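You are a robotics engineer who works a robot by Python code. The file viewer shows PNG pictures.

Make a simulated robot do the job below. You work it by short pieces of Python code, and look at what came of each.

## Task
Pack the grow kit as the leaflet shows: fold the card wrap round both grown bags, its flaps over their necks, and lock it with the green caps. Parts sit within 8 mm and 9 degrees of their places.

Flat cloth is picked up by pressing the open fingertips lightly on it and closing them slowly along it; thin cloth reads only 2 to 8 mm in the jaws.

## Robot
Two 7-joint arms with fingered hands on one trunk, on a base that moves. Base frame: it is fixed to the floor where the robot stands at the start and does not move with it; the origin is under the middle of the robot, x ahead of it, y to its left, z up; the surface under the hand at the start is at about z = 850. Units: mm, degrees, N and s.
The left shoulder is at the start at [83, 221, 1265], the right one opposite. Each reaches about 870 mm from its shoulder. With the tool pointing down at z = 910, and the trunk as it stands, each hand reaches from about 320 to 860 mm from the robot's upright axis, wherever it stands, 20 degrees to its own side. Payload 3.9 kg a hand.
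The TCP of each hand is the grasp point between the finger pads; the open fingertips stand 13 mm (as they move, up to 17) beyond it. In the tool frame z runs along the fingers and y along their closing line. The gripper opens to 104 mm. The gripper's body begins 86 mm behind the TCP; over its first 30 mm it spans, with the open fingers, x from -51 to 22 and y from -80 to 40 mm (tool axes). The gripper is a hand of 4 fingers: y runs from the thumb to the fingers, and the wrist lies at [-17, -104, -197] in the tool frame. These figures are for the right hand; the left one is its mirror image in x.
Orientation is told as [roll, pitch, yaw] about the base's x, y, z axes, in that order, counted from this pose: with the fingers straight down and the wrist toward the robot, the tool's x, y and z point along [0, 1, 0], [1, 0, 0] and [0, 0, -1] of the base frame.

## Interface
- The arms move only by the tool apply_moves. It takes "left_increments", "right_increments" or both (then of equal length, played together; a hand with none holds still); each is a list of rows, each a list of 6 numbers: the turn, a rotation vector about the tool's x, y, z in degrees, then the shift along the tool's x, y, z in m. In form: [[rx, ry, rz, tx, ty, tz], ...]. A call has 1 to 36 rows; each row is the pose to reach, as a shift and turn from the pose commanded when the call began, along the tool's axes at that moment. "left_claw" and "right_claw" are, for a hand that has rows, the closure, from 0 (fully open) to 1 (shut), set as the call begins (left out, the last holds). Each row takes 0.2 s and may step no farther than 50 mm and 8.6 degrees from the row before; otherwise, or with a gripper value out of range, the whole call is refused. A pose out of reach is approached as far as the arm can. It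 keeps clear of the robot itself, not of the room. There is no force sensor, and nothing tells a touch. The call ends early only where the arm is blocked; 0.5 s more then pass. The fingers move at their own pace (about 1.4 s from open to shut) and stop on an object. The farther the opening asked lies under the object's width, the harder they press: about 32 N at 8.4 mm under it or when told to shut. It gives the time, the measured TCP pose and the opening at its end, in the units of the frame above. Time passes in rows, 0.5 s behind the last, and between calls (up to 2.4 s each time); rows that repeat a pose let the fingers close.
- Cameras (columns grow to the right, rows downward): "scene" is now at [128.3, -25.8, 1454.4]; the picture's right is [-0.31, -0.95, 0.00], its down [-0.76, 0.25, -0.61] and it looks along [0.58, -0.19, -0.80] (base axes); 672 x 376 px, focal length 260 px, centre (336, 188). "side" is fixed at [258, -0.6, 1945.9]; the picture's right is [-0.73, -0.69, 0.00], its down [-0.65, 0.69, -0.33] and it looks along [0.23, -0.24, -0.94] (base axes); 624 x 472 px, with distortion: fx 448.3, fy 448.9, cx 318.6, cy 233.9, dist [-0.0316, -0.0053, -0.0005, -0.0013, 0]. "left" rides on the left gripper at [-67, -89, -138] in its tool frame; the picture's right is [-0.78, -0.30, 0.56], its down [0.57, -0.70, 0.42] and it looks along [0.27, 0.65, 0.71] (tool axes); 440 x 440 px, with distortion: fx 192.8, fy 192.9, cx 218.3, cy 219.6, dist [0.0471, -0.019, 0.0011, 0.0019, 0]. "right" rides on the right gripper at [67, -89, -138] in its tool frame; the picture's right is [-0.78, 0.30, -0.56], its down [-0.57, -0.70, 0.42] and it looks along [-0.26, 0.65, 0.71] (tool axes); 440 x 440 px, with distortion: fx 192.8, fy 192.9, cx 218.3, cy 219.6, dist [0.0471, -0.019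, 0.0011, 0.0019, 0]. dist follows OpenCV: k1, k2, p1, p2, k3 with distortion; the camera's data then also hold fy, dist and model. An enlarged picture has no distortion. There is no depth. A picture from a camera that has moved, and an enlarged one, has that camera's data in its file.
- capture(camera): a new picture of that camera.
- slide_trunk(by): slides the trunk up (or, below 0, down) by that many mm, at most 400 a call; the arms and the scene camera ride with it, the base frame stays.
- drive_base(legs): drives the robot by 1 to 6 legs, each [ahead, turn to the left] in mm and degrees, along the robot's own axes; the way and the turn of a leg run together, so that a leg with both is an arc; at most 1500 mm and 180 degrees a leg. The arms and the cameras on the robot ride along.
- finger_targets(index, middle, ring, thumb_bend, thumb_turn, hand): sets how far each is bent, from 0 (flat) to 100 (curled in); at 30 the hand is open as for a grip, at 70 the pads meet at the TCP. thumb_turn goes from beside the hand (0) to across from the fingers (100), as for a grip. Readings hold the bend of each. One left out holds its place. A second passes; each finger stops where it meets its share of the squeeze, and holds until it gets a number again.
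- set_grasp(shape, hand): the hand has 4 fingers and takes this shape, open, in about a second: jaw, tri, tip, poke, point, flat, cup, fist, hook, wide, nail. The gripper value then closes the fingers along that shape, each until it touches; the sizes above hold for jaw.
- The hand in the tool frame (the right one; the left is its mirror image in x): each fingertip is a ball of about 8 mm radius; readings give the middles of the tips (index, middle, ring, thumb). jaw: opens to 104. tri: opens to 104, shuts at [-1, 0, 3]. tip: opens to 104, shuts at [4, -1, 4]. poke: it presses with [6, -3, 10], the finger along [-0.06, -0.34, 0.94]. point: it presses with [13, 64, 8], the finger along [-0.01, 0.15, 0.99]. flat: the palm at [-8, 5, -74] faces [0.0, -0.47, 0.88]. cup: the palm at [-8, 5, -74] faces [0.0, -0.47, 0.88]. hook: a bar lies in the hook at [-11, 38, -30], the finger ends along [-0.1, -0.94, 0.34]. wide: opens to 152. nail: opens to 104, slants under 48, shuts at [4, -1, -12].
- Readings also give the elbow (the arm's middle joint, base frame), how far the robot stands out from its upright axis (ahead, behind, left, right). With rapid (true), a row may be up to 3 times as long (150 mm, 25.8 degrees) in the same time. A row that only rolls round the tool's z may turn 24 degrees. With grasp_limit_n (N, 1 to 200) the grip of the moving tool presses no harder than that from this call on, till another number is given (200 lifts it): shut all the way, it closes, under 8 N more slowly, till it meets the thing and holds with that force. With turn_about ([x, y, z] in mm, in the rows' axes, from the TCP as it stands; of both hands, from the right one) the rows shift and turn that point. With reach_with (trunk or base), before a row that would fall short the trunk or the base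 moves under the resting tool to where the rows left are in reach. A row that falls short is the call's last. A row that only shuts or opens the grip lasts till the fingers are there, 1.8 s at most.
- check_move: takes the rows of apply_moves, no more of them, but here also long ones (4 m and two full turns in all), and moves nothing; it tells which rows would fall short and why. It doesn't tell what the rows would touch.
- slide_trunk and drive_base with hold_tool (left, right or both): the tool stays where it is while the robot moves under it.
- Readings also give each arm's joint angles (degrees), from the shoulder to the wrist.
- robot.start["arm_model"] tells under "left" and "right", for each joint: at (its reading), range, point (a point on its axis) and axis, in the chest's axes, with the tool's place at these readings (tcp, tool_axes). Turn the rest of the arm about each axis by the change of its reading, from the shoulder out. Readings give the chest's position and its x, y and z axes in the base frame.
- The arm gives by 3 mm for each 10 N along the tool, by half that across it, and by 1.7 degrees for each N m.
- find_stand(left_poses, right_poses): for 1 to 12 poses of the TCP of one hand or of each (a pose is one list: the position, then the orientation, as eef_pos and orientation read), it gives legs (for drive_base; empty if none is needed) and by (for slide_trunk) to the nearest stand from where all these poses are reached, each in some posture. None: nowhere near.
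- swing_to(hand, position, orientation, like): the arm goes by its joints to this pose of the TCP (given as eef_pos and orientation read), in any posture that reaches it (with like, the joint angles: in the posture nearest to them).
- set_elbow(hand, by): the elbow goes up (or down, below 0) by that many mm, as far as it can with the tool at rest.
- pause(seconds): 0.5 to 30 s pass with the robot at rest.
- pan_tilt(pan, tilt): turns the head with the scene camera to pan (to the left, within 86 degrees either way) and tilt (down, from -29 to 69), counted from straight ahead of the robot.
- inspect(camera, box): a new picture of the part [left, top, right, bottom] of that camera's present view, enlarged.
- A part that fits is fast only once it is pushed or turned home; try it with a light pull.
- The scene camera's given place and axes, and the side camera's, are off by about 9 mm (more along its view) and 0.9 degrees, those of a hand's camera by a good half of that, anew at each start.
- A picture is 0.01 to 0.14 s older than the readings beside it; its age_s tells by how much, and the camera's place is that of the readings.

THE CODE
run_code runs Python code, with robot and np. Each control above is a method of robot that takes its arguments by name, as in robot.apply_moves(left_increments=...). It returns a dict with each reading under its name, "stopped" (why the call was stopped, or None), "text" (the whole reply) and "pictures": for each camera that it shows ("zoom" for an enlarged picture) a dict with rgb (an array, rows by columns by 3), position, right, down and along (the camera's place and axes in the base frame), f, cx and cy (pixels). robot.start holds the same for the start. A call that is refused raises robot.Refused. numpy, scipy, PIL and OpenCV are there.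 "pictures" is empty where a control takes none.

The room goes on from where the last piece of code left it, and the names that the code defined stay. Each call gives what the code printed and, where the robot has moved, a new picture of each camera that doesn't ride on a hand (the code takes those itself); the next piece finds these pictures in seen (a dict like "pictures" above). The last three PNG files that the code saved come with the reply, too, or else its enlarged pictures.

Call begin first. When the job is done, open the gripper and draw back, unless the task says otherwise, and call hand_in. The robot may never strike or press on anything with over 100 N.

Request:
begin()

```text
The code runs in /workdir/runs/start0.
t: 0.0
left_eef_pos: [546.6, 110.1, 1073.9]
left_orientation: [0.0, 0.0, 0.1]
left_finger_gap: 103.8
left_shape: jaw
left_bend: [30.0, 30.0, 30.0, 30.0, 98.0]
left_fingertips: [[-12.6, 58.9, 3.5], [10.4, 60.2, 3.6], [35.7, 59.8, 0.6], [-0.3, -59.8, 0.9]]
left_joint angles: [40.4, 46.9, -39.8, 126.8, 33.6, -96.0, 63.1]
left_elbow: [270.7, 396.5, 1129.3]
right_eef_pos: [441.2, -416.5, 1081.4]
right_orientation: [0.0, 0.0, 0.1]
right_finger_gap: 103.8
right_shape: jaw
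right_bend: [30.0, 30.0, 30.0, 30.0, 98.0]
right_fingertips: [[12.0, 59.4, 3.2], [-10.5, 60.6, 3.7], [-35.7, 59.4, 0.2], [0.1, -60.2, 0.9]]
right_joint angles: [10.9, 146.6, -50.3, 129.6, 6.1, 7.4, 119.0]
right_elbow: [60.5, -400.8, 1491.5]
trunk travel left (down, up): [-713.0, 227.0]
robot x, y, heading: [-1.5, -1.2, 0.0]
stands out: [624.0, 235.0, 473.0, 515.0]
chest position: [-0.5, 0.4, 1259.8]
chest axes: [[1.0, 0.0, -0.0001], [0.0, 1.0, 0.0001], [0.0001, -0.0001, 1.0]]
head pan, tilt: [-18.1, 52.7]
at 0 s; pictures: scene, side
```

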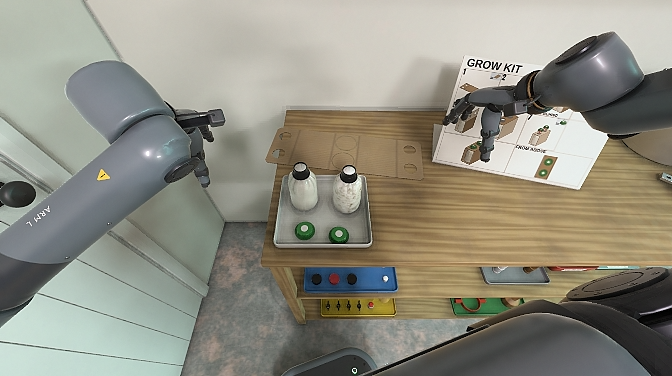

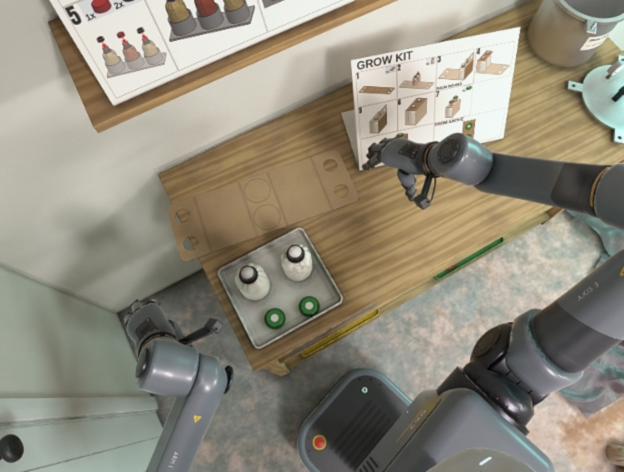

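```python
from PIL import Image
import cv2
def save(p,name):
    Image.fromarray(p['rgb']).save(name)
r=robot.inspect(camera='side',box=[340,20,530,170]); save(r['pictures']['zoom'],'a.png')
r=robot.inspect(camera='scene',box=[420,45,620,200]); save(r['pictures']['zoom'],'b.png')
r=robot.inspect(camera='scene',box=[250,110,440,260]); save(r['pictures']['zoom'],'c.png')
print(r['text'])
print(robot.start['arm_model'])
print(robot.start.keys())
```

```text
2.51 times; it has an f, cx and cy of its own
{'left': {'at': [40.42, 46.91, -39.82, 126.77, 33.62, -96.04, 63.09], 'range': [[-66.0, 170.0], [-23.0, 147.0], [-147.0, 147.0], [2.0, 144.0], [-164.0, 164.0], [-115.0, 115.0], [-172.0, 172.0]], 'point': [[69.8, 153.6, 0.1], [83.1, 221.7, 4.8], [132.0, 279.7, -37.3], [269.6, 397.0, -133.1], [329.4, 305.5, -104.5], [441.8, 127.8, 10.8], [475.0, 127.8, -33.1]], 'axis': [[0.0, -0.9554, -0.2955], [0.7612, -0.1916, 0.6196], [-0.5632, -0.669, 0.4851], [-0.2405, -0.4289, -0.8708], [-0.2961, 0.8867, -0.355], [-0.7121, -0.4526, -0.5367], [-0.6019, 0.0001, 0.7986]], 'slides': [False, False, False, False, False, False, False], 'tcp': [546.3, 111.0, -185.7], 'tool_axes': [[0.0, 1.0, -0.0001], [1.0, 0.0, 0.0001], [0.0001, -0.0001, -1.0]]}, 'right': {'at': [10.89, 146.6, -50.27, 129.6, 6.08, 7.39, 119.0], 'range': [[-66.0, 170.0], [-23.0, 147.0], [-147.0, 147.0], [2.0, 144.0], [-164.0, 164.0], [-115.0, 115.0], [-172.0, 172.0]], 'point': [[69.8, -153.5, 0.1], [73.7, -222.9, 0.4], [63.3, -270.9, 71.9], [61.0, -401.0, 229.8], [142.9, -437.3, 160.8], [335.7, -433.4, 18.4], [368.8, -433.3, -25.6]], 'axis': [[0.0, -0.9553, 0.2956], [-0.982, -0.0559, -0.1807], [-0.1201, -0.5538, 0.8239], [0.6618, 0.574, 0.4823], [0.6467, -0.1117, -0.7545], [0.6982, 0.4848, 0.5267], [0.6019, 0.0008, -0.7986]], 'slides':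 [False, False, False, False, False, False, False], 'tcp': [440.2, -416.4, -178.2], 'tool_axes': [[-0.0005, 1.0, 0.0006], [1.0, 0.0005, 0.0001], [0.0001, 0.0006, -1.0]]}}
dict_keys(['stopped', 'text', 't', 'left_eef_pos', 'left_orientation', 'left_finger_gap', 'left_shape', 'left_bend', 'left_fingertips', 'left_joint angles', 'left_elbow', 'right_eef_pos', 'right_orientation', 'right_finger_gap', 'right_shape', 'right_bend', 'right_fingertips', 'right_joint angles', 'right_elbow', 'trunk travel left (down, up)', 'robot x, y, heading', 'stands out', 'chest position', 'chest axes', 'head pan, tilt', 'pictures', 'arm_model'])
at 0 s; pictures: a.png, b.png, c.png
```

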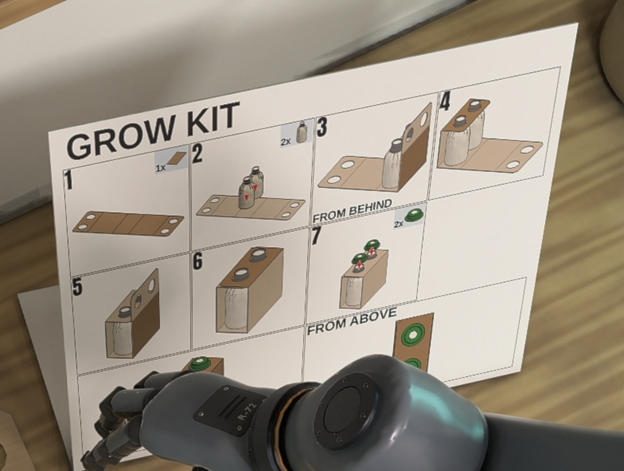

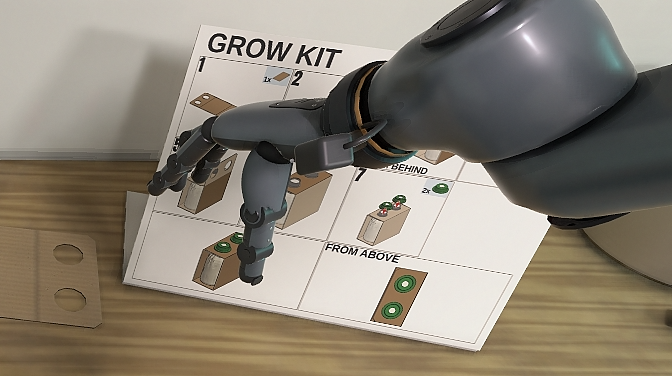

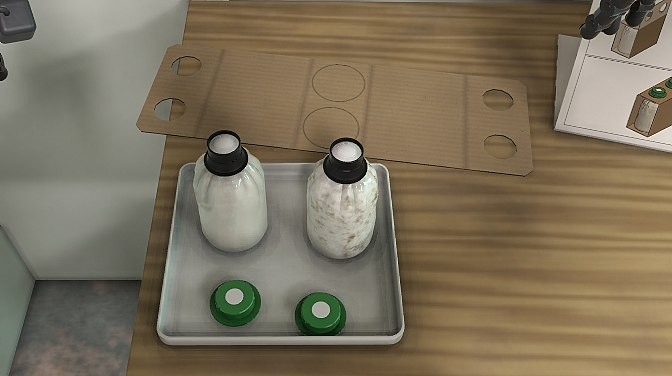

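```python
r=robot.inspect(camera='side',box=[355,50,440,115]); save(r['pictures']['zoom'],'a.png')
r=robot.inspect(camera='side',box=[430,35,515,100]); save(r['pictures']['zoom'],'b.png')
r=robot.inspect(camera='side',box=[355,85,475,150]); save(r['pictures']['zoom'],'c.png')
```

```text
at 0 s; pictures: a.png, b.png, c.png
```

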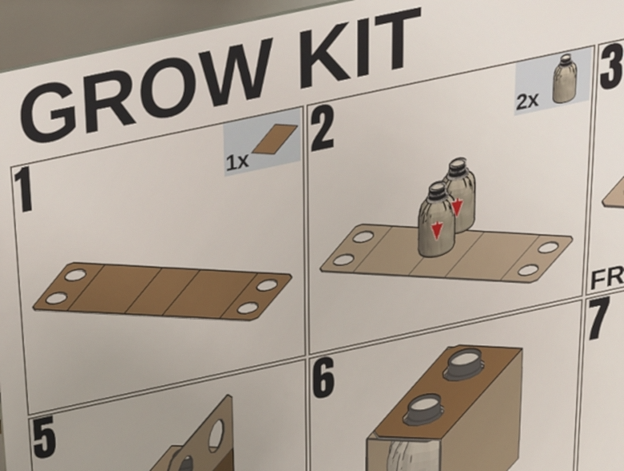

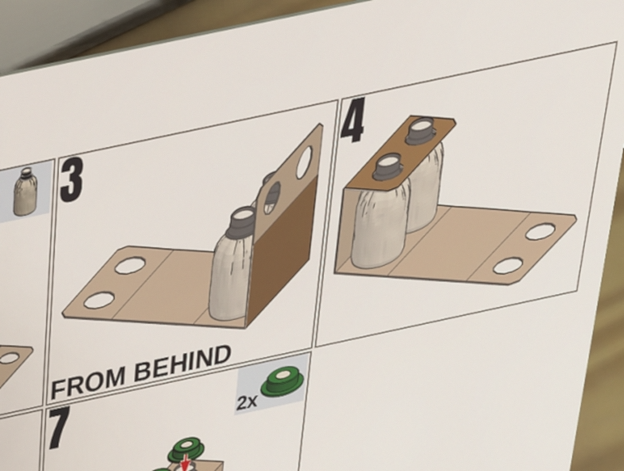

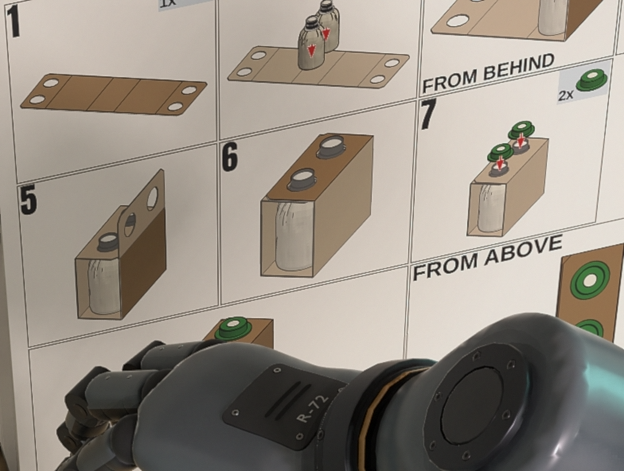

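```python
r=robot.inspect(camera='side',box=[160,130,370,290]); save(r['pictures']['zoom'],'a.png'); zs1=r['pictures']['zoom']
r=robot.inspect(camera='side',box=[205,220,365,350]); save(r['pictures']['zoom'],'b.png'); zs2=r['pictures']['zoom']
r=robot.inspect(camera='scene',box=[270,155,380,255]); save(r['pictures']['zoom'],'c.png'); zc1=r['pictures']['zoom']
for z in (zs1,zs2,zc1): print({k:v for k,v in z.items() if k!='rgb'}, z['rgb'].shape)
```

```text
{'position': array([ 2.5800e+02, -6.0000e-01,  1.9459e+03]), 'right': array([-0.7273, -0.6864,  0.    ]), 'down': array([-0.6474,  0.686 , -0.3322]), 'along': array([ 0.228 , -0.2416, -0.9432]), 'f': 1316.1, 'cx': 470.0, 'cy': 305.8, 'age_s': 0.08} (471, 624, 3)
{'position': array([ 2.5800e+02, -6.0000e-01,  1.9459e+03]), 'right': array([-0.7273, -0.6864,  0.    ]), 'down': array([-0.6474,  0.686 , -0.3322]), 'along': array([ 0.228 , -0.2416, -0.9432]), 'f': 1620.5, 'cx': 433.6, 'cy': 50.2, 'age_s': 0.08} (471, 624, 3)
{'position': array([ 128.3,  -25.8, 1454.4]), 'right': array([-0.3115, -0.9502,  0.    ]), 'down': array([-0.756 ,  0.2478, -0.6059]), 'along': array([ 0.5757, -0.1887, -0.7956]), 'f': 978.3, 'cx': 377.4, 'cy': 124.1, 'age_s': 0.037} (376, 672, 3)
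at 0 s; pictures: a.png, b.png, c.png
```

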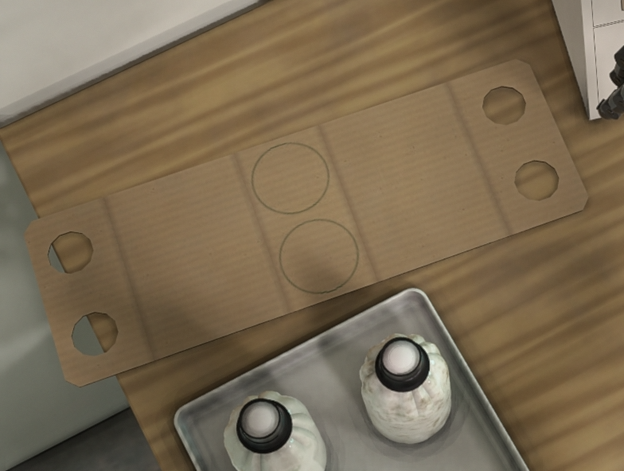

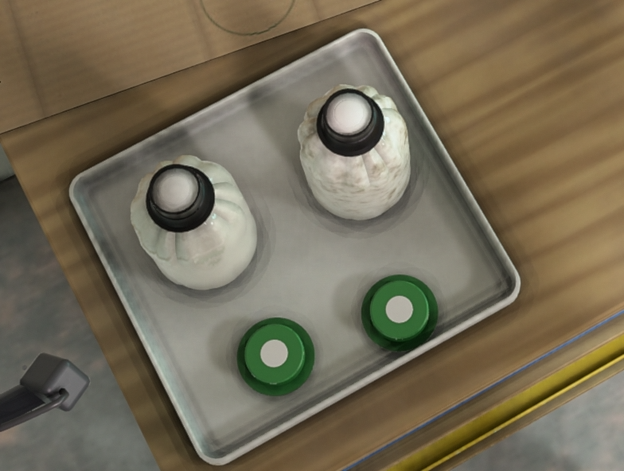

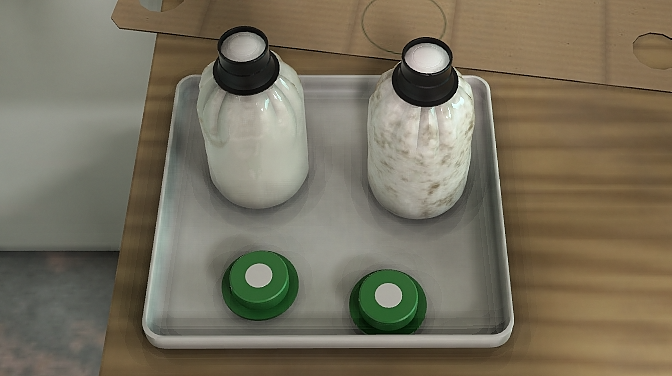

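```python
from scipy.spatial.transform import Rotation as Rot
np.set_printoptions(precision=1,suppress=True,linewidth=160)
def ray(p,u,v):
    if 'dist' in p and p['dist'] is not None:
        K=np.array([[p['f'],0,p['cx']],[0,p.get('fy',p['f']),p['cy']],[0,0,1.]])
        x,y=cv2.undistortPoints(np.array([[[u,v]]],float),K,np.array(p['dist'],float))[0,0]
    else:
        x=(u-p['cx'])/p['f']; y=(v-p['cy'])/p['f']
    d=np.array(p['along'])+x*np.array(p['right'])+y*np.array(p['down'])
    return np.array(p['position'],float), d/np.linalg.norm(d)
def onz(p,u,v,z):
    o,d=ray(p,u,v); return o+d*(z-o[2])/d[2]
def tri(*obs):
    A=np.zeros((3,3));b=np.zeros(3); rs=[]
    for p,u,v in obs:
        o,d=ray(p,u,v); M=np.eye(3)-np.outer(d,d); A+=M;b+=M@o; rs.append((o,M))
    X=np.linalg.solve(A,b)
    return X,[round(float(np.linalg.norm(M@(X-o))),1) for o,M in rs]
def proj(p,X):
    X=np.atleast_2d(np.array(X,float))-np.array(p['position'])
    c=np.stack([X@p['right'],X@p['down'],X@p['along']],1)
    if 'dist' in p and p['dist'] is not None:
        K=np.array([[p['f'],0,p['cx']],[0,p.get('fy',p['f']),p['cy']],[0,0,1.]])
        return cv2.projectPoints(c,np.zeros(3),np.zeros(3),K,np.array(p['dist'],float))[0][:,0]
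    return np.stack([p['cx']+p['f']*c[:,0]/c[:,2],p['cy']+p['f']*c[:,1]/c[:,2]],1)
r=robot.inspect(camera='scene',box=[250,110,440,260]); zc0=r['pictures']['zoom']
pts={'hole LL far':((70,252),(186,66)),'hole L near':((95,333),(170,109)),'hole R far':((504,105),(498,99)),'hole R near':((536,180),(500,147)),'circ far':((290,178),(339,82)),'circ near':((319,256),(331,127)),
'neckL':((260,417),(224,143)),'neckR':((401,356),(347,151))}
for k,(a,b) in pts.items():
    print(k,tri((zs1,*a),(zc0,*b)), onz(zs1,*a,850), onz(zc0,*b,850))
for k,(a,b) in {'capL':((274,353),(258,275)),'capR':((399,309),(388,295)),'neckL':((175,190),(243,44)),'neckR':((349,113),(427,56))}.items():
    print(k,tri((zs2,*a),(zc1,*b)))
for a in [(22,228),(38,218),(65,378),(80,387),(515,59),(531,64),(589,196),(584,210),(104,198),(155,360),(235,155),(290,312),(320,126),(378,283),(447,82),(511,233),(0,135),(160,471)]:
    print(a,onz(zs1,*a,850))
```

```text
hole LL far (array([807.8, -71.1, 871.1]), [0.1, 0.1]) [818.6 -72.5 850. ] [832.4 -72.6 850. ]
hole L near (array([735.1, -36.4, 871.5]), [0.3, 0.3]) [744.6 -37.3 850. ] [757.4 -36.5 850. ]
hole R far (array([ 633.2, -443.1,  859.5]), [0.7, 0.7]) [ 636.2 -447.5  850. ] [ 641.5 -449.   850. ]
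hole R near (array([ 561.6, -408.9,  855. ]), [0.6, 0.6]) [ 562.7 -411.3  850. ] [ 565.4 -411.5  850. ]
circ far (array([ 720.5, -254.9,  866.4]), [0.2, 0.2]) [ 727.6 -258.5  850. ] [ 737.  -261.5  850. ]
circ near (array([ 647.7, -219.2,  866.4]), [0.4, 0.4]) [ 653.6 -222.9  850. ] [ 662.3 -224.3  850. ]
neckL (array([ 538.9,  -72.9, 1002.9]), [0.3, 0.3]) [584.5 -84.2 850. ] [678.  -89.2 850. ]
neckR (array([ 496.9, -178.7,  999.7]), [0.5, 0.5]) [ 534.8 -206.3  850. ] [ 618.1 -229.8  850. ]
capL (array([446.5, -48.4, 885.4]), [0.5, 0.5])
capR (array([ 407.7, -125.3,  882.1]), [0.6, 0.6])
neckL (array([ 536.4,  -71.9, 1006.9]), [0.9, 0.9])
neckR (array([ 495.5, -177.7, 1002.8]), [0.4, 0.4])
(22, 228) [867.7 -58.2 850. ]
(38, 218) [864.7 -74.4 850. ]
(65, 378) [732.5   7.7 850. ]
(80, 387) [716.9   4.1 850. ]
(515, 59) [ 661.7 -490.4  850. ]
(531, 64) [ 647.1 -496.8  850. ]
(589, 196) [ 516.9 -432.6  850. ]
(584, 210) [ 511.  -419.1  850. ]
(104, 198) [ 836.2 -128.5  850. ]
(155, 360) [688.  -56.8 850. ]
(235, 155) [ 781.1 -239.9  850. ]
(290, 312) [ 634.3 -168.2  850. ]
(320, 126) [ 745.4 -314.4  850. ]
(378, 283) [ 597.1 -240.8  850. ]
(447, 82) [ 691.6 -428.5  850. ]
(511, 233) [ 543.8 -357.2  850. ]
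(0, 135) [ 954.1 -104.7  850. ]
(160, 471) [611.9   6.3 850. ]
at 0 s; pictures: 011_zoom.png
```

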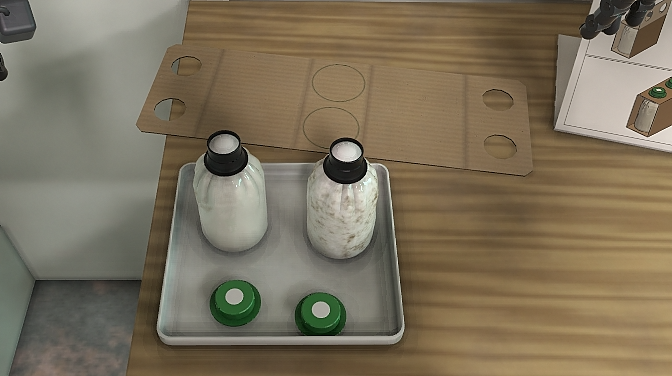

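```python
sc=robot.start['pictures']['scene']; sd=robot.start['pictures']['side']
for n,a in {'front-left':(262,262),'back-left':(286,110),'front-right':(660,265),'back mid':(430,112)}.items(): print(n,onz(sc,*a,850))
for n,a in {'front-left':(253,369),'back-left':(160,172),'front-right':(560,208),'back mid':(345,98)}.items(): print(n,onz(sd,*a,850))
for n,a in {'floor corner':(225,222),'floor door':(180,372),'floor door2':(208,290)}.items(): print(n,onz(sc,*a,0))
for n,a in {'base1':(300,440),'base2':(365,370),'base3':(320,395)}.items(): print(n,onz(sd,*a,250))
print('shelf',[onz(sd,*a,z) for a in [(98,130),(390,5)] for z in (1200,1300,1400)])
pl=robot.capture(camera='left')['pictures']['left']; save(pl,'a.png')
pr=robot.capture(camera='right')['pictures']['right']; save(pr,'b.png')
print({k:v for k,v in pl.items() if k!='rgb'})
```

```text
front-left [408.8  69.1 850. ]
back-left [ 977.  -104.9  850. ]
front-right [ 106.  -830.9  850. ]
back mid [ 796.6 -616.2  850. ]
front-left [404.1  69.1 850. ]
back-left [ 961.1 -114.1  850. ]
front-right [ 102.9 -778.3  850. ]
back mid [ 754.3 -638.7  850. ]
floor corner [1142.2  388.2    0. ]
floor door [399.  635.1   0. ]
floor door2 [737.3 503.3   0. ]
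base1 [194.1 160.6 250. ]
base2 [ 185.3 -169.8  250. ]
base3 [245.5   5.  250. ]
shelf [array([ 895.3,  -53.4, 1200. ]), array([ 809.9,  -46.3, 1300. ]), array([ 724.4,  -39.2, 1400. ]), array([ 686.8, -681.9, 1200. ]), array([ 629.3, -590.5, 1300. ]), array([ 571.9, -499.2, 1400. ])]
{'position': array([ 456.9,   44. , 1211. ]), 'right': array([-0.3, -0.8, -0.6]), 'down': array([-0.7,  0.6, -0.4]), 'along': array([ 0.6,  0.3, -0.7]), 'f': 192.8, 'cx': 218.3, 'cy': 219.6, 'fy': 192.9, 'dist': array([ 0., -0.,  0.,  0.,  0.]), 'model': 'radial', 'age_s': 0.022}
at 0 s; pictures: a.png, b.png
```

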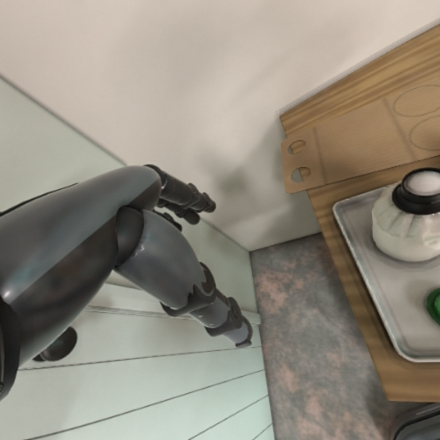

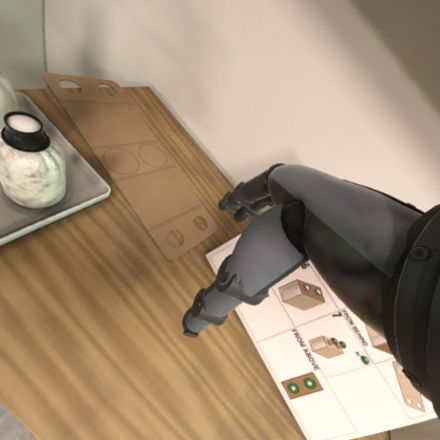

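```python
r=robot.pan_tilt(pan=-18,tilt=15); s1=r['pictures']['scene']; save(s1,'a.png')
r=robot.pan_tilt(pan=50,tilt=40); s2=r['pictures']['scene']; save(s2,'b.png')
r=robot.pan_tilt(pan=-65,tilt=45); s3=r['pictures']['scene']; save(s3,'c.png')
r=robot.pan_tilt(pan=-18,tilt=45)
print(r['text'])
```

```text
Traceback (most recent call last):
  File "code6", line 2, in <module>
    r=robot.pan_tilt(pan=-18,tilt=15); s1=r['pictures']['scene']; save(s1,'a.png')
                                          ~~~~~~~~~~~~~^^^^^^^^^
KeyError: 'scene'
at 1 s; pictures: scene, side
```

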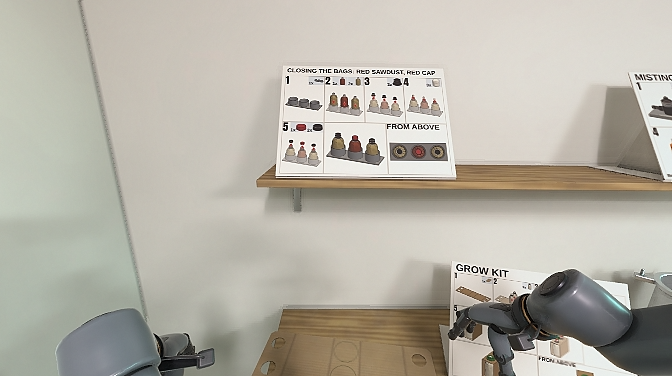

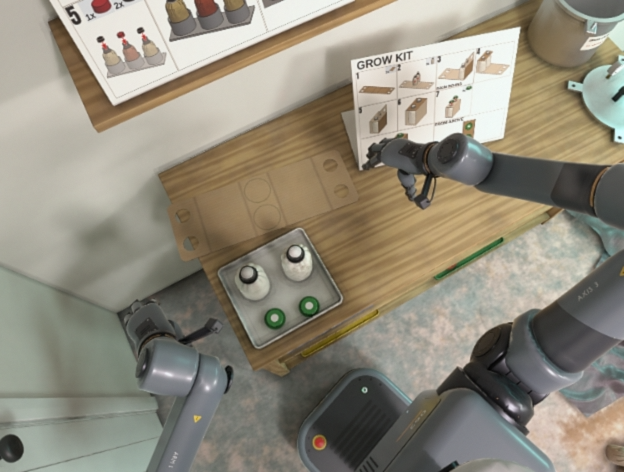

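```python
def cap(c): return robot.capture(camera=c)['pictures'][c]
s1=cap('scene')
print('shelf corner',tri((s1,257,182),(sd,98,130)))
r=robot.pan_tilt(pan=50,tilt=40); s2=cap('scene'); save(s2,'b.png')
r=robot.pan_tilt(pan=-65,tilt=45); s3=cap('scene'); save(s3,'c.png')
r=robot.pan_tilt(pan=-18,tilt=45)
print(r['text'])
```

```text
shelf corner (array([ 739.5,  -40.1, 1382.3]), [0.4, 0.4])
t: 7.1
left_eef_pos: [546.6, 110.1, 1073.9]
left_orientation: [0.0, 0.0, 0.1]
left_finger_gap: 103.8
left_shape: jaw
left_bend: [30.0, 30.0, 30.0, 30.0, 98.0]
left_fingertips: [[-12.6, 58.9, 3.5], [10.4, 60.2, 3.6], [35.7, 59.8, 0.6], [-0.3, -59.8, 0.9]]
left_joint angles: [40.4, 46.9, -39.8, 126.8, 33.6, -96.0, 63.1]
left_elbow: [270.7, 396.5, 1129.3]
right_eef_pos: [441.2, -416.5, 1081.4]
right_orientation: [0.0, 0.0, 0.1]
right_finger_gap: 103.8
right_shape: jaw
right_bend: [30.0, 30.0, 30.0, 30.0, 98.0]
right_fingertips: [[12.0, 59.4, 3.2], [-10.5, 60.6, 3.7], [-35.7, 59.4, 0.2], [0.1, -60.2, 0.9]]
right_joint angles: [10.9, 146.6, -50.3, 129.6, 6.1, 7.4, 119.0]
right_elbow: [60.5, -400.8, 1491.5]
trunk travel left (down, up): [-713.0, 227.0]
robot x, y, heading: [-1.5, -1.2, 0.0]
stands out: [624.0, 235.0, 473.0, 515.0]
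chest position: [-0.5, 0.4, 1259.8]
chest axes: [[1.0, 0.0, -0.0001], [0.0, 1.0, 0.0001], [0.0001, -0.0001, 1.0]]
head pan, tilt: [-18.1, 45.1]
at 7 s; pictures: scene, side, b.png, c.png
```

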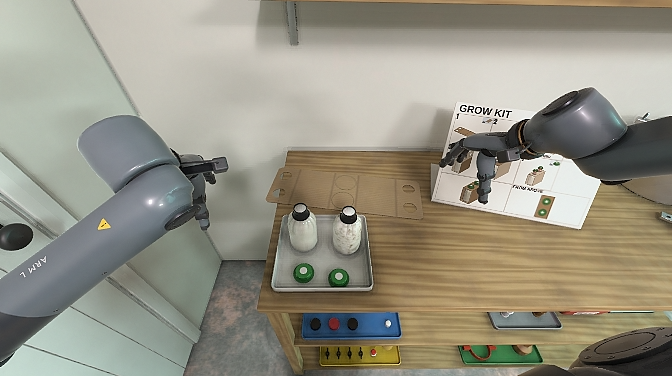

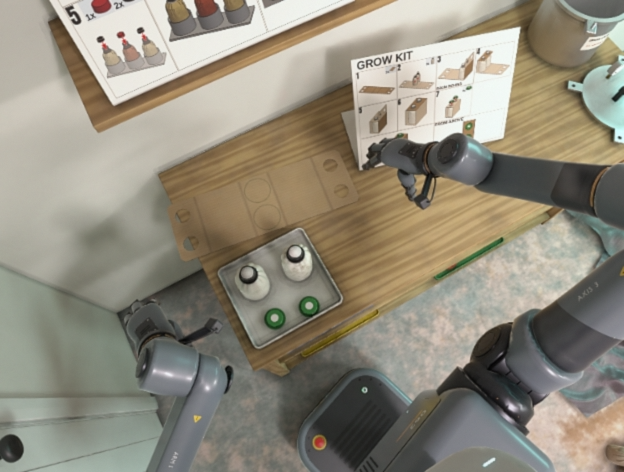

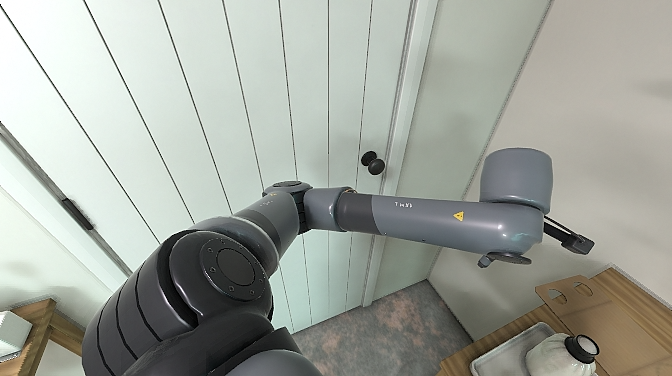

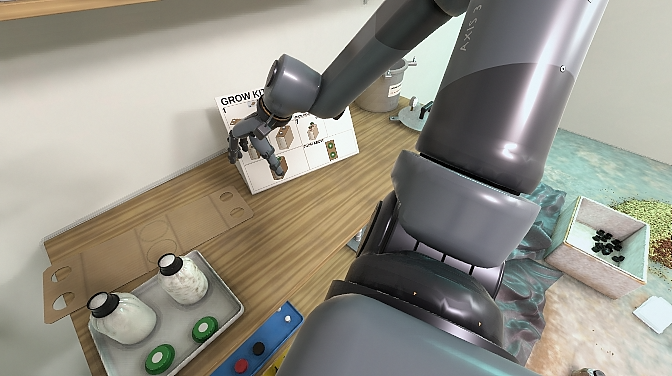

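```python
R0=np.array([[0,1,0],[1,0,0],[0,0,-1.]]).T
def o2R(o): return Rot.from_euler('xyz',o,degrees=True).as_matrix()@R0
def R2o(R): return Rot.from_matrix(R@R0.T).as_euler('xyz',degrees=True)
def rot(ax,deg): 
    ax=np.array(ax,float); return Rot.from_rotvec(ax/np.linalg.norm(ax)*np.radians(deg)).as_matrix()
last=dict(r)
CMD={}
def sync(r=None,hands=('left','right')):
    global last
    if r is not None: last=r
    for h in hands: CMD[h]=(np.array(last[h+'_eef_pos'],float),o2R(last[h+'_orientation']))
sync()
def interp(p0,Ra,p1,Rb,step,astep):
    rv=Rot.from_matrix(Ra.T@Rb).as_rotvec()
    n=max(1,int(np.ceil(max(np.linalg.norm(p1-p0)/step,np.degrees(np.linalg.norm(rv))/astep)-1e-6)))
    return [(p0+(p1-p0)*k/n,Ra@Rot.from_rotvec(rv*k/n).as_matrix()) for k in range(1,n+1)]
def torows(h,poses,frm=None):
    p0,Ra=frm or CMD[h]
    return [list(map(float,np.r_[Rot.from_matrix(Ra.T@R).as_rotvec(degrees=True),Ra.T@(p-p0)/1000])) for p,R in poses]
def expand(h,way,step,astep):
    p,R=CMD[h]; out=[]
    for q,Q in way:
        q=p if q is None else np.array(q,float); Q=R if Q is None else Q
        out+=interp(p,R,q,Q,step,astep); p,R=q,Q
    return out
def show(h,r=None):
    r=r or last
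    print(h,'t',r['t'],'pos',r[h+'_eef_pos'],'ori',r[h+'_orientation'],'gap',r[h+'_finger_gap'],'err',np.array(r[h+'_eef_pos'])-CMD[h][0],'J',r[h+'_joint angles'],'elb',r[h+'_elbow'],'stop',r['stopped'])
def path(h,way,step=30,astep=7,claw=None,hold=0,quiet=False,**kw):
    global last
    poses=expand(h,way,step,astep); poses+=[poses[-1]]*hold
    while poses:
        ch,poses=poses[:36],poses[36:]
        a={h+'_increments':torows(h,ch)}
        if claw is not None: a[h+'_claw']=claw
        r=robot.apply_moves(**a,**kw); last=r
        if r['stopped'] or 'short' in r['text']:
            print('!!',r['stopped'],r['text'][:500]); sync(r,(h,)); show(h); return False
        CMD[h]=ch[-1]
    if not quiet: show(h)
    return True
def move(h,p=None,R=None,**kw): return path(h,[(p,R)],**kw)
def rel(h,d,**kw): return move(h,CMD[h][0]+np.array(d,float),**kw)
def grip(h,c,hold=0,**kw): return path(h,[(None,None)],claw=c,hold=hold,**kw)
def check(h,way,step=150,astep=25):
    poses=expand(h,way,step,astep)[:36]
    return robot.check_move(**{h+'_increments':torows(h,poses)})['text']
def zoom(c,box): return robot.inspect(camera=c,box=[float(b) for b in box])['pictures']['zoom']
def zoomat(c,p,X,half):
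    u,v=proj(p,X)[0]; H,W=p['rgb'].shape[:2]
    hw=half*W/H; u=np.clip(u,hw,W-hw); v=np.clip(v,half,H-half)
    return zoom(c,[int(u-hw),int(v-half),int(u+hw),int(v+half)])
print(check('left',[(CMD['left'][0]+[0,0,60],None)]))
print(check('right',[(CMD['right'][0]+[0,0,50],None)]))
```

```text
every row is in reach
left fingertips at the last pose, as now bent (base frame): [[605.0, 99.0, 1131.0], [606.0, 122.0, 1130.0], [606.0, 146.0, 1134.0], [486.0, 111.0, 1133.0]]
every row is in reach
right fingertips at the last pose, as now bent (base frame): [[499.0, -405.0, 1129.0], [500.0, -428.0, 1128.0], [499.0, -452.0, 1132.0], [380.0, -417.0, 1131.0]]
at 7 s; pictures: scene, side
```

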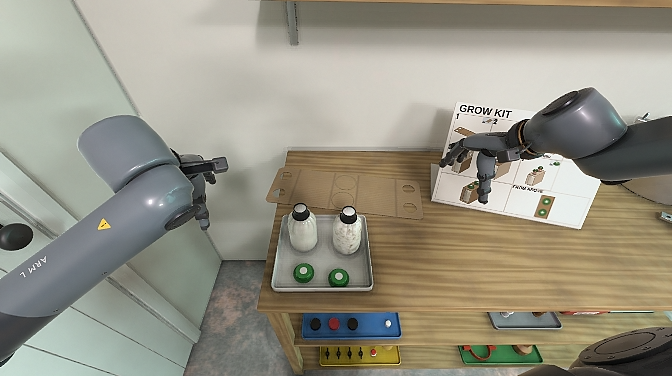

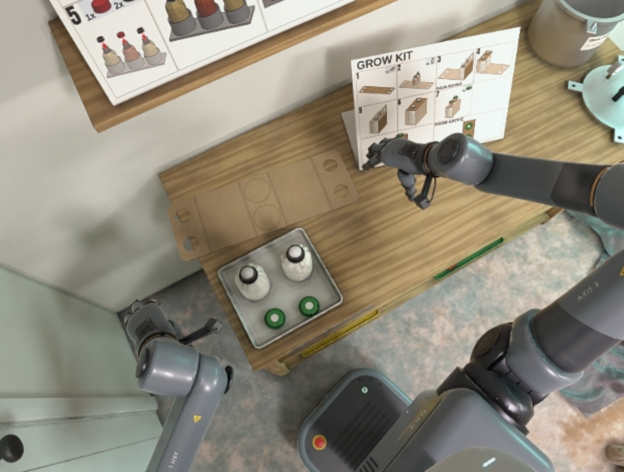

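```python
rel('left',[0,0,50]); rel('right',[-30,0,30])
r=robot.drive_base(legs=[[0,-19],[70,0]]); sync(r)
r=robot.pan_tilt(pan=0,tilt=45); sync(r)
print(r['text'])
pl=cap('left'); save(pl,'a.png'); pr=cap('right'); save(pr,'b.png')
```

```text
left t 8.0 pos [546.4, 110.8, 1124.2] ori [0.0, 0.0, 0.1] gap 103.8 err [-0.2  0.7  0.3] J [45.6, 46.0, -35.4, 127.1, 39.3, -102.1, 62.2] elb [289.1, 386.9, 1143.3] stop None
right t 8.8 pos [410.7, -417.0, 1112.0] ori [-0.1, -0.2, -0.1] gap 103.8 err [-0.5 -0.5  0.6] J [32.4, 147.0, -63.5, 127.9, -32.1, 19.1, 151.1] elb [3.3, -410.3, 1472.0] stop None
t: 12.6
left_eef_pos: [617.1, -97.1, 1124.4]
left_orientation: [0.0, 0.0, -19.1]
left_finger_gap: 103.8
left_shape: jaw
left_bend: [30.0, 30.0, 30.0, 30.0, 98.0]
left_fingertips: [[-12.6, 58.9, 3.5], [10.4, 60.2, 3.6], [35.7, 59.8, 0.6], [-0.3, -59.8, 0.9]]
left_joint angles: [45.5, 46.1, -35.4, 127.1, 39.3, -102.1, 62.2]
left_elbow: [466.3, 251.7, 1145.7]
right_eef_pos: [317.2, -550.7, 1111.9]
right_orientation: [0.0, 0.0, -19.0]
right_finger_gap: 103.8
right_shape: jaw
right_bend: [30.0, 30.0, 30.0, 30.0, 98.0]
right_fingertips: [[12.0, 59.4, 3.2], [-10.5, 60.6, 3.7], [-34.7, 60.1, 0.1], [0.1, -60.2, 0.9]]
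right_joint angles: [32.3, 146.9, -63.4, 127.8, -31.9, 19.3, 151.0]
right_elbow: [-65.7, -407.2, 1472.8]
trunk travel left (down, up): [-713.0, 227.0]
robot x, y, heading: [64.6, -20.8, -19.3]
stands out: [623.0, 235.0, 466.0, 539.0]
chest position: [64.6, -23.2, 1260.0]
chest axes: [[0.945, -0.327, 0.0001], [0.327, 0.945, 0.0001], [-0.0001, 0.0, 1.0]]
head pan, tilt: [0.0, 45.1]
at 13 s; pictures: scene, side, a.png, b.png
```

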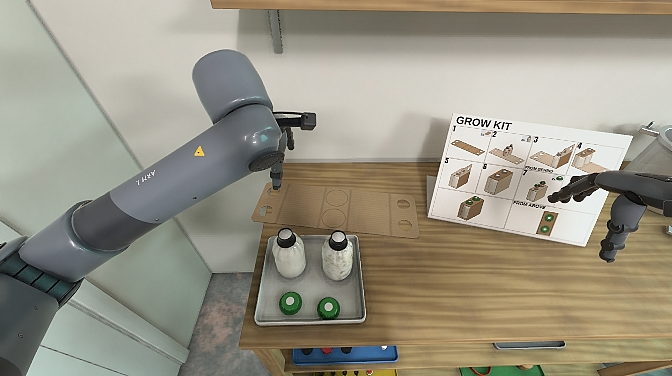

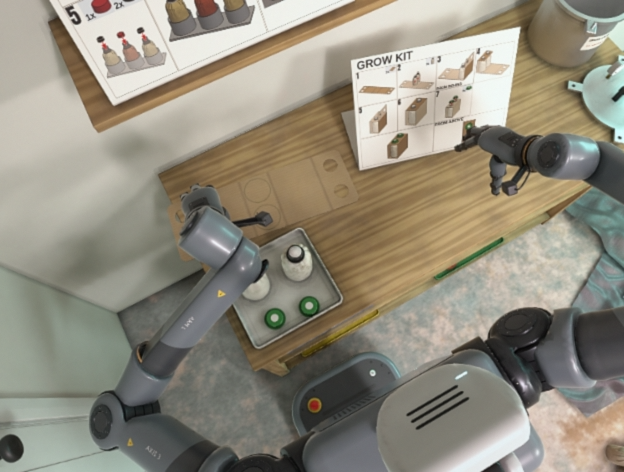

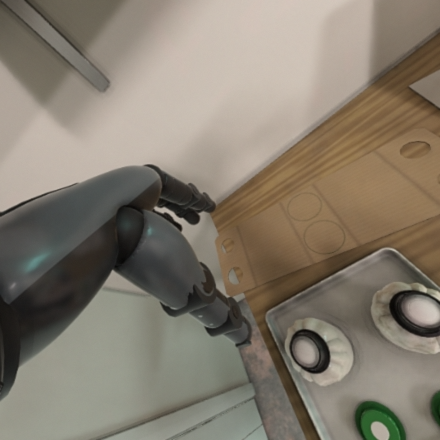

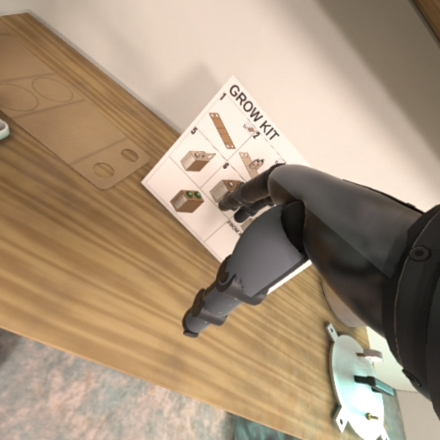

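```python
sc2=seen['scene']
z=zoom('scene',[425,110,625,250]); save(z,'a.png')
zl1=zoom('left',[205,115,440,350]); save(zl1,'b.png')
zr1=zoom('right',[0,20,180,200]); save(zr1,'c.png')
```

```text
at 13 s; pictures: a.png, b.png, c.png
```

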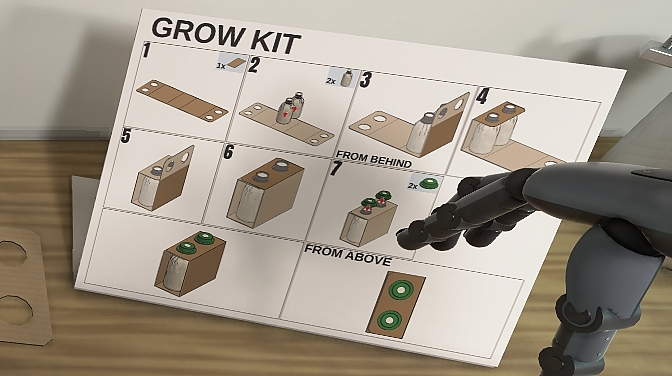

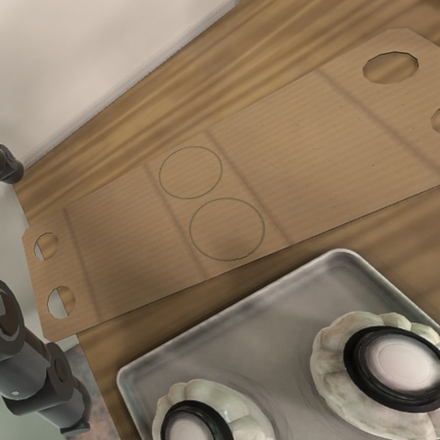

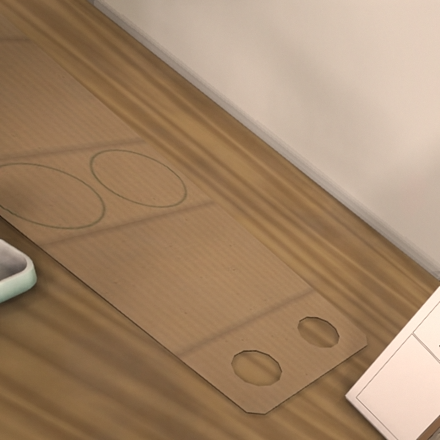

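```python
AM=robot.start['arm_model']
def chest(r=None):
    r=r or last
    return np.array(r['chest position']),np.array(r['chest axes']).T
def fk(h,q,ch=None):
    m=AM[h]; c,C=ch or chest()
    R=np.eye(3); t=np.zeros(3); pts=[]; axs=[]
    for i in range(7):
        p=np.array(m['point'][i]); a=np.array(m['axis'][i])
        pts.append(c+C@(R@p+t)); axs.append(C@R@a)
        Ri=rot(a,q[i]-m['at'][i]) if abs(q[i]-m['at'][i])>1e-12 else np.eye(3)
        t=R@(p-Ri@p)+t; R=R@Ri
    return c+C@(R@np.array(m['tcp'])+t), C@R@np.array(m['tool_axes']).T, np.array(pts), np.array(axs)
for h in ('left','right'):
    p,R,pts,_=fk(h,last[h+'_joint angles']); print(p,R2o(R),last[h+'_eef_pos'],pts[3],pts[5])
def ik(h,p,R,q0,ch=None,it=100):
    q=np.array(q0,float); rg=np.array(AM[h]['range']); mid=rg.mean(1); hw=(rg[:,1]-rg[:,0])/2
    for k in range(it):
        pp,RR,pts,axs=fk(h,q,ch)
        e=np.r_[(p-pp)/200,Rot.from_matrix(R@RR.T).as_rotvec()]
        J=np.vstack([np.cross(axs,pp-pts).T/200,axs.T])
        Ji=J.T@np.linalg.inv(J@J.T+1e-3*np.eye(6))
        g=-((q-mid)/hw)**5*0.15*(k<it-15)
        dq=Ji@e+(np.eye(7)-Ji@J)@g
        dq*=min(1,0.3/np.abs(dq).max())
        q=np.clip(q+np.degrees(dq),rg[:,0]+2,rg[:,1]-2)
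    pp,RR,pts,axs=fk(h,q,ch)
    return q,np.linalg.norm(p-pp),np.degrees(Rot.from_matrix(R@RR.T).magnitude()),pts
pt=np.array([560,-300,1080.]); Rt=o2R([0,0,-10])
rng=np.random.default_rng(0)
for q0 in [last['right_joint angles'],[40,47,-40,127,33,-96,63],[40,47,40,100,-33,-60,-63],[30,50,-40,100,0,-40,60]]:
    q,ep,er,pts=ik('right',pt,Rt,q0); print(q,round(ep,1),round(er,1),pts[3])
```

```text
[ 616.7  -96.7 1124.4] [  0.    0.  -19.1] [617.1, -97.1, 1124.4] [ 464.2  250.6 1144.4] [ 523.5  -46.7 1320.9]
[ 316.3 -550.5 1111.6] [  0.1   0.  -19. ] [317.2, -550.7, 1111.9] [ -64.7 -409.8 1473.3] [ 212.  -532.6 1308.3]
[-63.8 145.   61.6 120.2  65.  -44.3  82.4] 29.6 4.0 [ 155.9 -478.5 1405.2]
[ 59.1  63.9 -58.2 126.6  49.2 -76.4  67.4] 0.0 0.0 [ 188.8 -524.9 1233.5]
[  34.1   29.1  -28.3  121.6   24.9 -100.3   40.7] 0.0 0.0 [ 204.9 -422.6 1064.8]
[ 60.6  64.8 -59.9 126.7  49.7 -75.4  68.1] 0.0 0.0 [ 188.5 -525.9 1240.3]
at 13 s; pictures: none, as the robot has not moved
```

```python
r=robot.slide_trunk(by=60); sync(r)
pt=np.array([430,-440,1170.]); Rt=o2R([0,0,-19])
q,ep,er,pts=ik('right',pt,Rt,[50,55,-50,126,40,-80,65]); print(q,ep,er,pts[3])
r=robot.swing_to(hand='right',position=list(pt),orientation=[0,0,-19],like=list(map(float,q))); sync(r); print(r['text'])
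```

```text
[ 13.3 117.4 -15.4 142.   69.6 -47.   67.3] 7.730331550010044 0.8790093760641278 [  -5.4 -507.8 1452.1]
t: 16.7
left_eef_pos: [616.7, -96.7, 1185.3]
left_orientation: [0.0, 0.0, -19.1]
left_finger_gap: 103.8
left_shape: jaw
left_bend: [30.0, 30.0, 30.0, 30.0, 98.0]
left_fingertips: [[-12.6, 58.9, 3.5], [10.4, 60.2, 3.6], [35.7, 59.8, 0.6], [-0.3, -59.8, 0.9]]
left_joint angles: [45.5, 46.1, -35.4, 127.0, 39.3, -102.0, 62.2]
left_elbow: [464.7, 251.0, 1203.0]
right_eef_pos: [430.2, -439.2, 1169.1]
right_orientation: [0.1, -0.3, -19.1]
right_finger_gap: 103.8
right_shape: jaw
right_bend: [30.0, 30.0, 30.0, 30.0, 98.0]
right_fingertips: [[12.0, 59.4, 3.2], [-10.5, 60.6, 3.7], [-34.7, 60.1, 0.1], [0.1, -60.2, 0.9]]
right_joint angles: [15.7, 117.6, -18.0, 143.4, 69.0, -46.8, 67.9]
right_elbow: [-8.1, -508.3, 1451.5]
trunk travel left (down, up): [-773.0, 167.0]
robot x, y, heading: [64.6, -20.8, -19.3]
stands out: [624.0, 235.0, 466.0, 562.0]
chest position: [64.6, -21.9, 1320.5]
chest axes: [[0.945, -0.327, 0.0], [0.327, 0.945, -0.0002], [0.0001, 0.0001, 1.0]]
head pan, tilt: [0.0, 45.1]
at 17 s; pictures: scene, side
```

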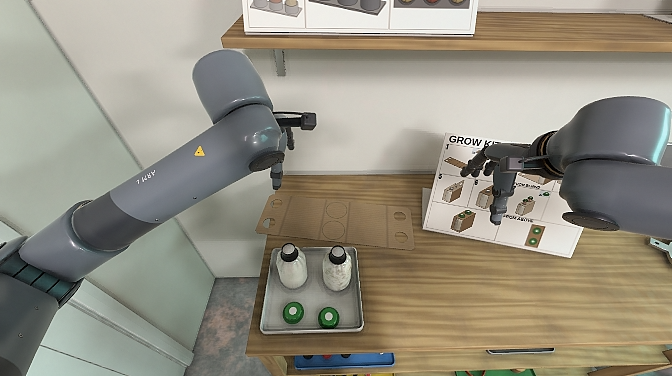

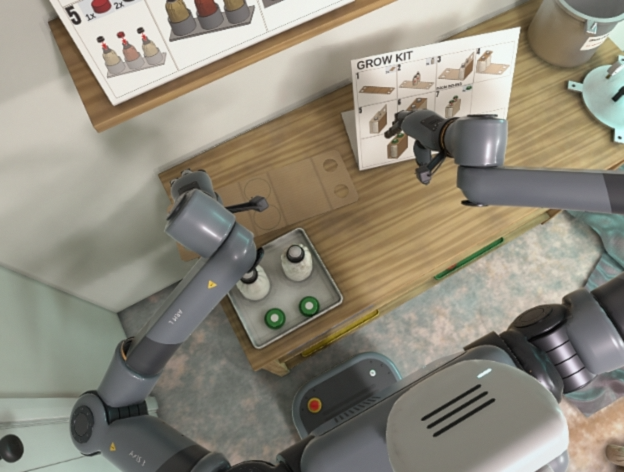

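```python
from scipy import ndimage as ndi, optimize as opt
TY=-19.3
def T(u,v,z): return rot([0,0,1],TY)@np.array([u,v,0.])+[0,0,z]
def toT(p): return rot([0,0,1],-TY)@np.array(p,float)
def ortho(p,X,half,res,ex=None,ey=None):
    n=int(2*half/res); g=(np.arange(n)-(n-1)/2)*res
    ex=np.array([0,-1.,0]) if ex is None else np.array(ex); ey=np.array([-1.,0,0]) if ey is None else np.array(ey)
    P=np.array(X)+g[None,:,None]*ex+g[:,None,None]*ey
    uv=proj(p,P.reshape(-1,3)).reshape(n,n,2).astype(np.float32)
    return cv2.remap(p['rgb'],uv[...,0],uv[...,1],cv2.INTER_CUBIC), (lambda c,r_: np.array(X)+(c-(n-1)/2)*res*ex+(r_-(n-1)/2)*res*ey)
def findcirc(img,res,rr,kind,search):
    g=img.astype(np.float32); 
    g=g[...,0]*.6+g[...,2]*.4 if kind!='line' else g[...,0]
    n=g.shape[0]; c0=(n-1)/2
    gs=ndi.gaussian_filter(g,0.5/res); th=np.linspace(0,2*np.pi,72,endpoint=False); cs,sn=np.cos(th),np.sin(th)
    def score(cx,cy,r_):
        cx=np.asarray(cx)[...,None];cy=np.asarray(cy)[...,None]
        f=lambda q: ndi.map_coordinates(gs,[cy+q*sn,cx+q*cs],order=1,mode='nearest')
        if kind=='disc': s=f(r_-0.8/res)-f(r_+0.8/res)
        elif kind=='dark': s=-f(r_-0.8/res)+f(r_+0.8/res)
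        else: s=np.minimum(f(r_-1.5/res),f(r_+1.5/res))-f(r_)
        return (np.sign(s)*np.sqrt(np.abs(s))).mean(-1)
    gg=np.arange(-search,search+.01,0.7)/res; CX,CY=np.meshgrid(c0+gg,c0+gg); best=(-1e9,)
    for r_ in np.arange(rr[0],rr[1]+.01,0.6)/res:
        s=score(CX,CY,r_); i=np.unravel_index(s.argmax(),s.shape)
        if s[i]>best[0]: best=(s[i],CX[i],CY[i],r_)
    o=opt.minimize(lambda x:-float(score([x[0]],[x[1]],x[2])[0]),best[1:],method='Nelder-Mead',options=dict(initial_simplex=np.array(best[1:])+np.vstack([np.zeros(3),np.eye(3)*1.5]),xatol=.05,fatol=1e-3))
    return o.x,-o.fun
F={'cF':dict(X=[727,-258,852],r=(33,39),k='line'),'cN':dict(X=[654,-222,852],r=(33,39),k='line'),
'hLF':dict(X=[818,-72,852],r=(19,24),k='line'),'hLN':dict(X=[745,-37,852],r=(19,24),k='line'),
'hRF':dict(X=[636,-447,852],r=(19,24),k='line'),'hRN':dict(X=[563,-411,852],r=(19,24),k='line'),
'nL':dict(X=[541,-74,995],r=(12,17),k='disc'),'nR':dict(X=[498,-179,995],r=(12,17),k='disc'),
'kL':dict(X=[448,-49,874],r=(7,11),k='disc'),'kR':dict(X=[409,-126,874],r=(7,11),k='disc')}
for f in F.values(): f['X']=np.array(f['X'],float)
def zoomfeat(c,p,X,rad):
    H,W=p['rgb'].shape[:2]
    if (np.array(X)-p['position'])@p['along']<30: return None
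    th=np.linspace(0,6.28,12); uv=proj(p,np.array(X)+rad*np.c_[np.cos(th),np.sin(th),0*th]); u,v=proj(p,X)[0]
    if not(12<u<W-12 and 12<v<H-12): return None
    half=max(np.abs(uv-[u,v]).max(),H/12+1); half=min(half,H/2-1); hw=half*W/H
    u=np.clip(u,hw,W-hw); v=np.clip(v,half,H-half)
    return zoom(c,[int(u-hw),int(v-half),int(u+hw),int(v+half)])
OBS=[]
def observe(h,names,search=14,corr=lambda h,p:p):
    p=cap(h); tiles=[]; out=[]
    for n in names:
        f=F[n]; half=f['r'][1]+search+3
        z=zoomfeat(h,corr(h,p),f['X'],half)
        if z is None: continue
        res=half/110; zc=corr(h,z)
        img,back=ortho(zc,f['X'],half,res)
        (cx,cy,r_),s=findcirc(img,res,f['r'],f['k'],search)
        Xo=back(cx,cy); u,v=proj(zc,Xo)[0]
        o=dict(id=len(OBS),h=h,n=n,cam={k:v_ for k,v_ in z.items() if k!='rgb'},uv=(u,v),r=r_*res,s=s,Xo=Xo,ok=True); OBS.append(o); out.append(o)
        im=cv2.resize(img,(220,220)).copy(); k=220/img.shape[0]
        for t in np.linspace(0,6.28,16,endpoint=False): cv2.circle(im,(int(round((cx+r_*np.cos(t))*k)),int(round((cy+r_*np.sin(t))*k))),1,(255,0,0),-1)
        cv2.putText(im,f"{o['id']} {n} {s:.1f}",(3,14),0,0.5,(255,255,0),1); tiles.append(im)
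        print(o['id'],n,Xo,'r %.1f s %.1f'%(r_*res,s))
    return p,tiles
def mosaic(tiles,name,cols=5):
    tiles=list(tiles)
    while len(tiles)%cols: tiles.append(np.zeros_like(tiles[0]))
    Image.fromarray(np.vstack([np.hstack(tiles[i:i+cols]) for i in range(0,len(tiles),cols)])).save(name)
move('left',[540,0,1110],o2R([0,0,-45]))
p,t=observe('left',F.keys()); save(p,'a.png'); mosaic(t,'b.png')
```

```text
left t 18.5 pos [540.5, 1.4, 1108.6] ori [-0.1, -0.2, -45.0] gap 103.8 err [ 0.5  1.4 -1.4] J [5.6, 15.0, -9.2, 143.9, 23.3, -106.9, 4.1] elb [282.5, 211.4, 1046.0] stop None
0 cF [ 733.2 -263.9  852. ] r 35.4 s 3.5
1 cN [ 658.8 -226.6  852. ] r 35.4 s 3.7
2 hLF [828.  -77.6 852. ] r 19.2 s 3.6
3 hLN [753.3 -40.2 852. ] r 19.3 s 2.8
4 hRF [ 638.1 -451.1  852. ] r 18.9 s 3.5
5 hRN [ 564.1 -413.8  852. ] r 19.0 s 4.1
6 nL [545.  -71.9 995. ] r 11.9 s 7.0
7 nR [ 500.8 -177.9  995. ] r 11.6 s 7.9
8 kL [454.4 -49.  874. ] r 8.9 s 10.3
9 kR [ 414.  -125.7  874. ] r 8.9 s 10.3
at 19 s; pictures: scene, side, a.png, b.png
```

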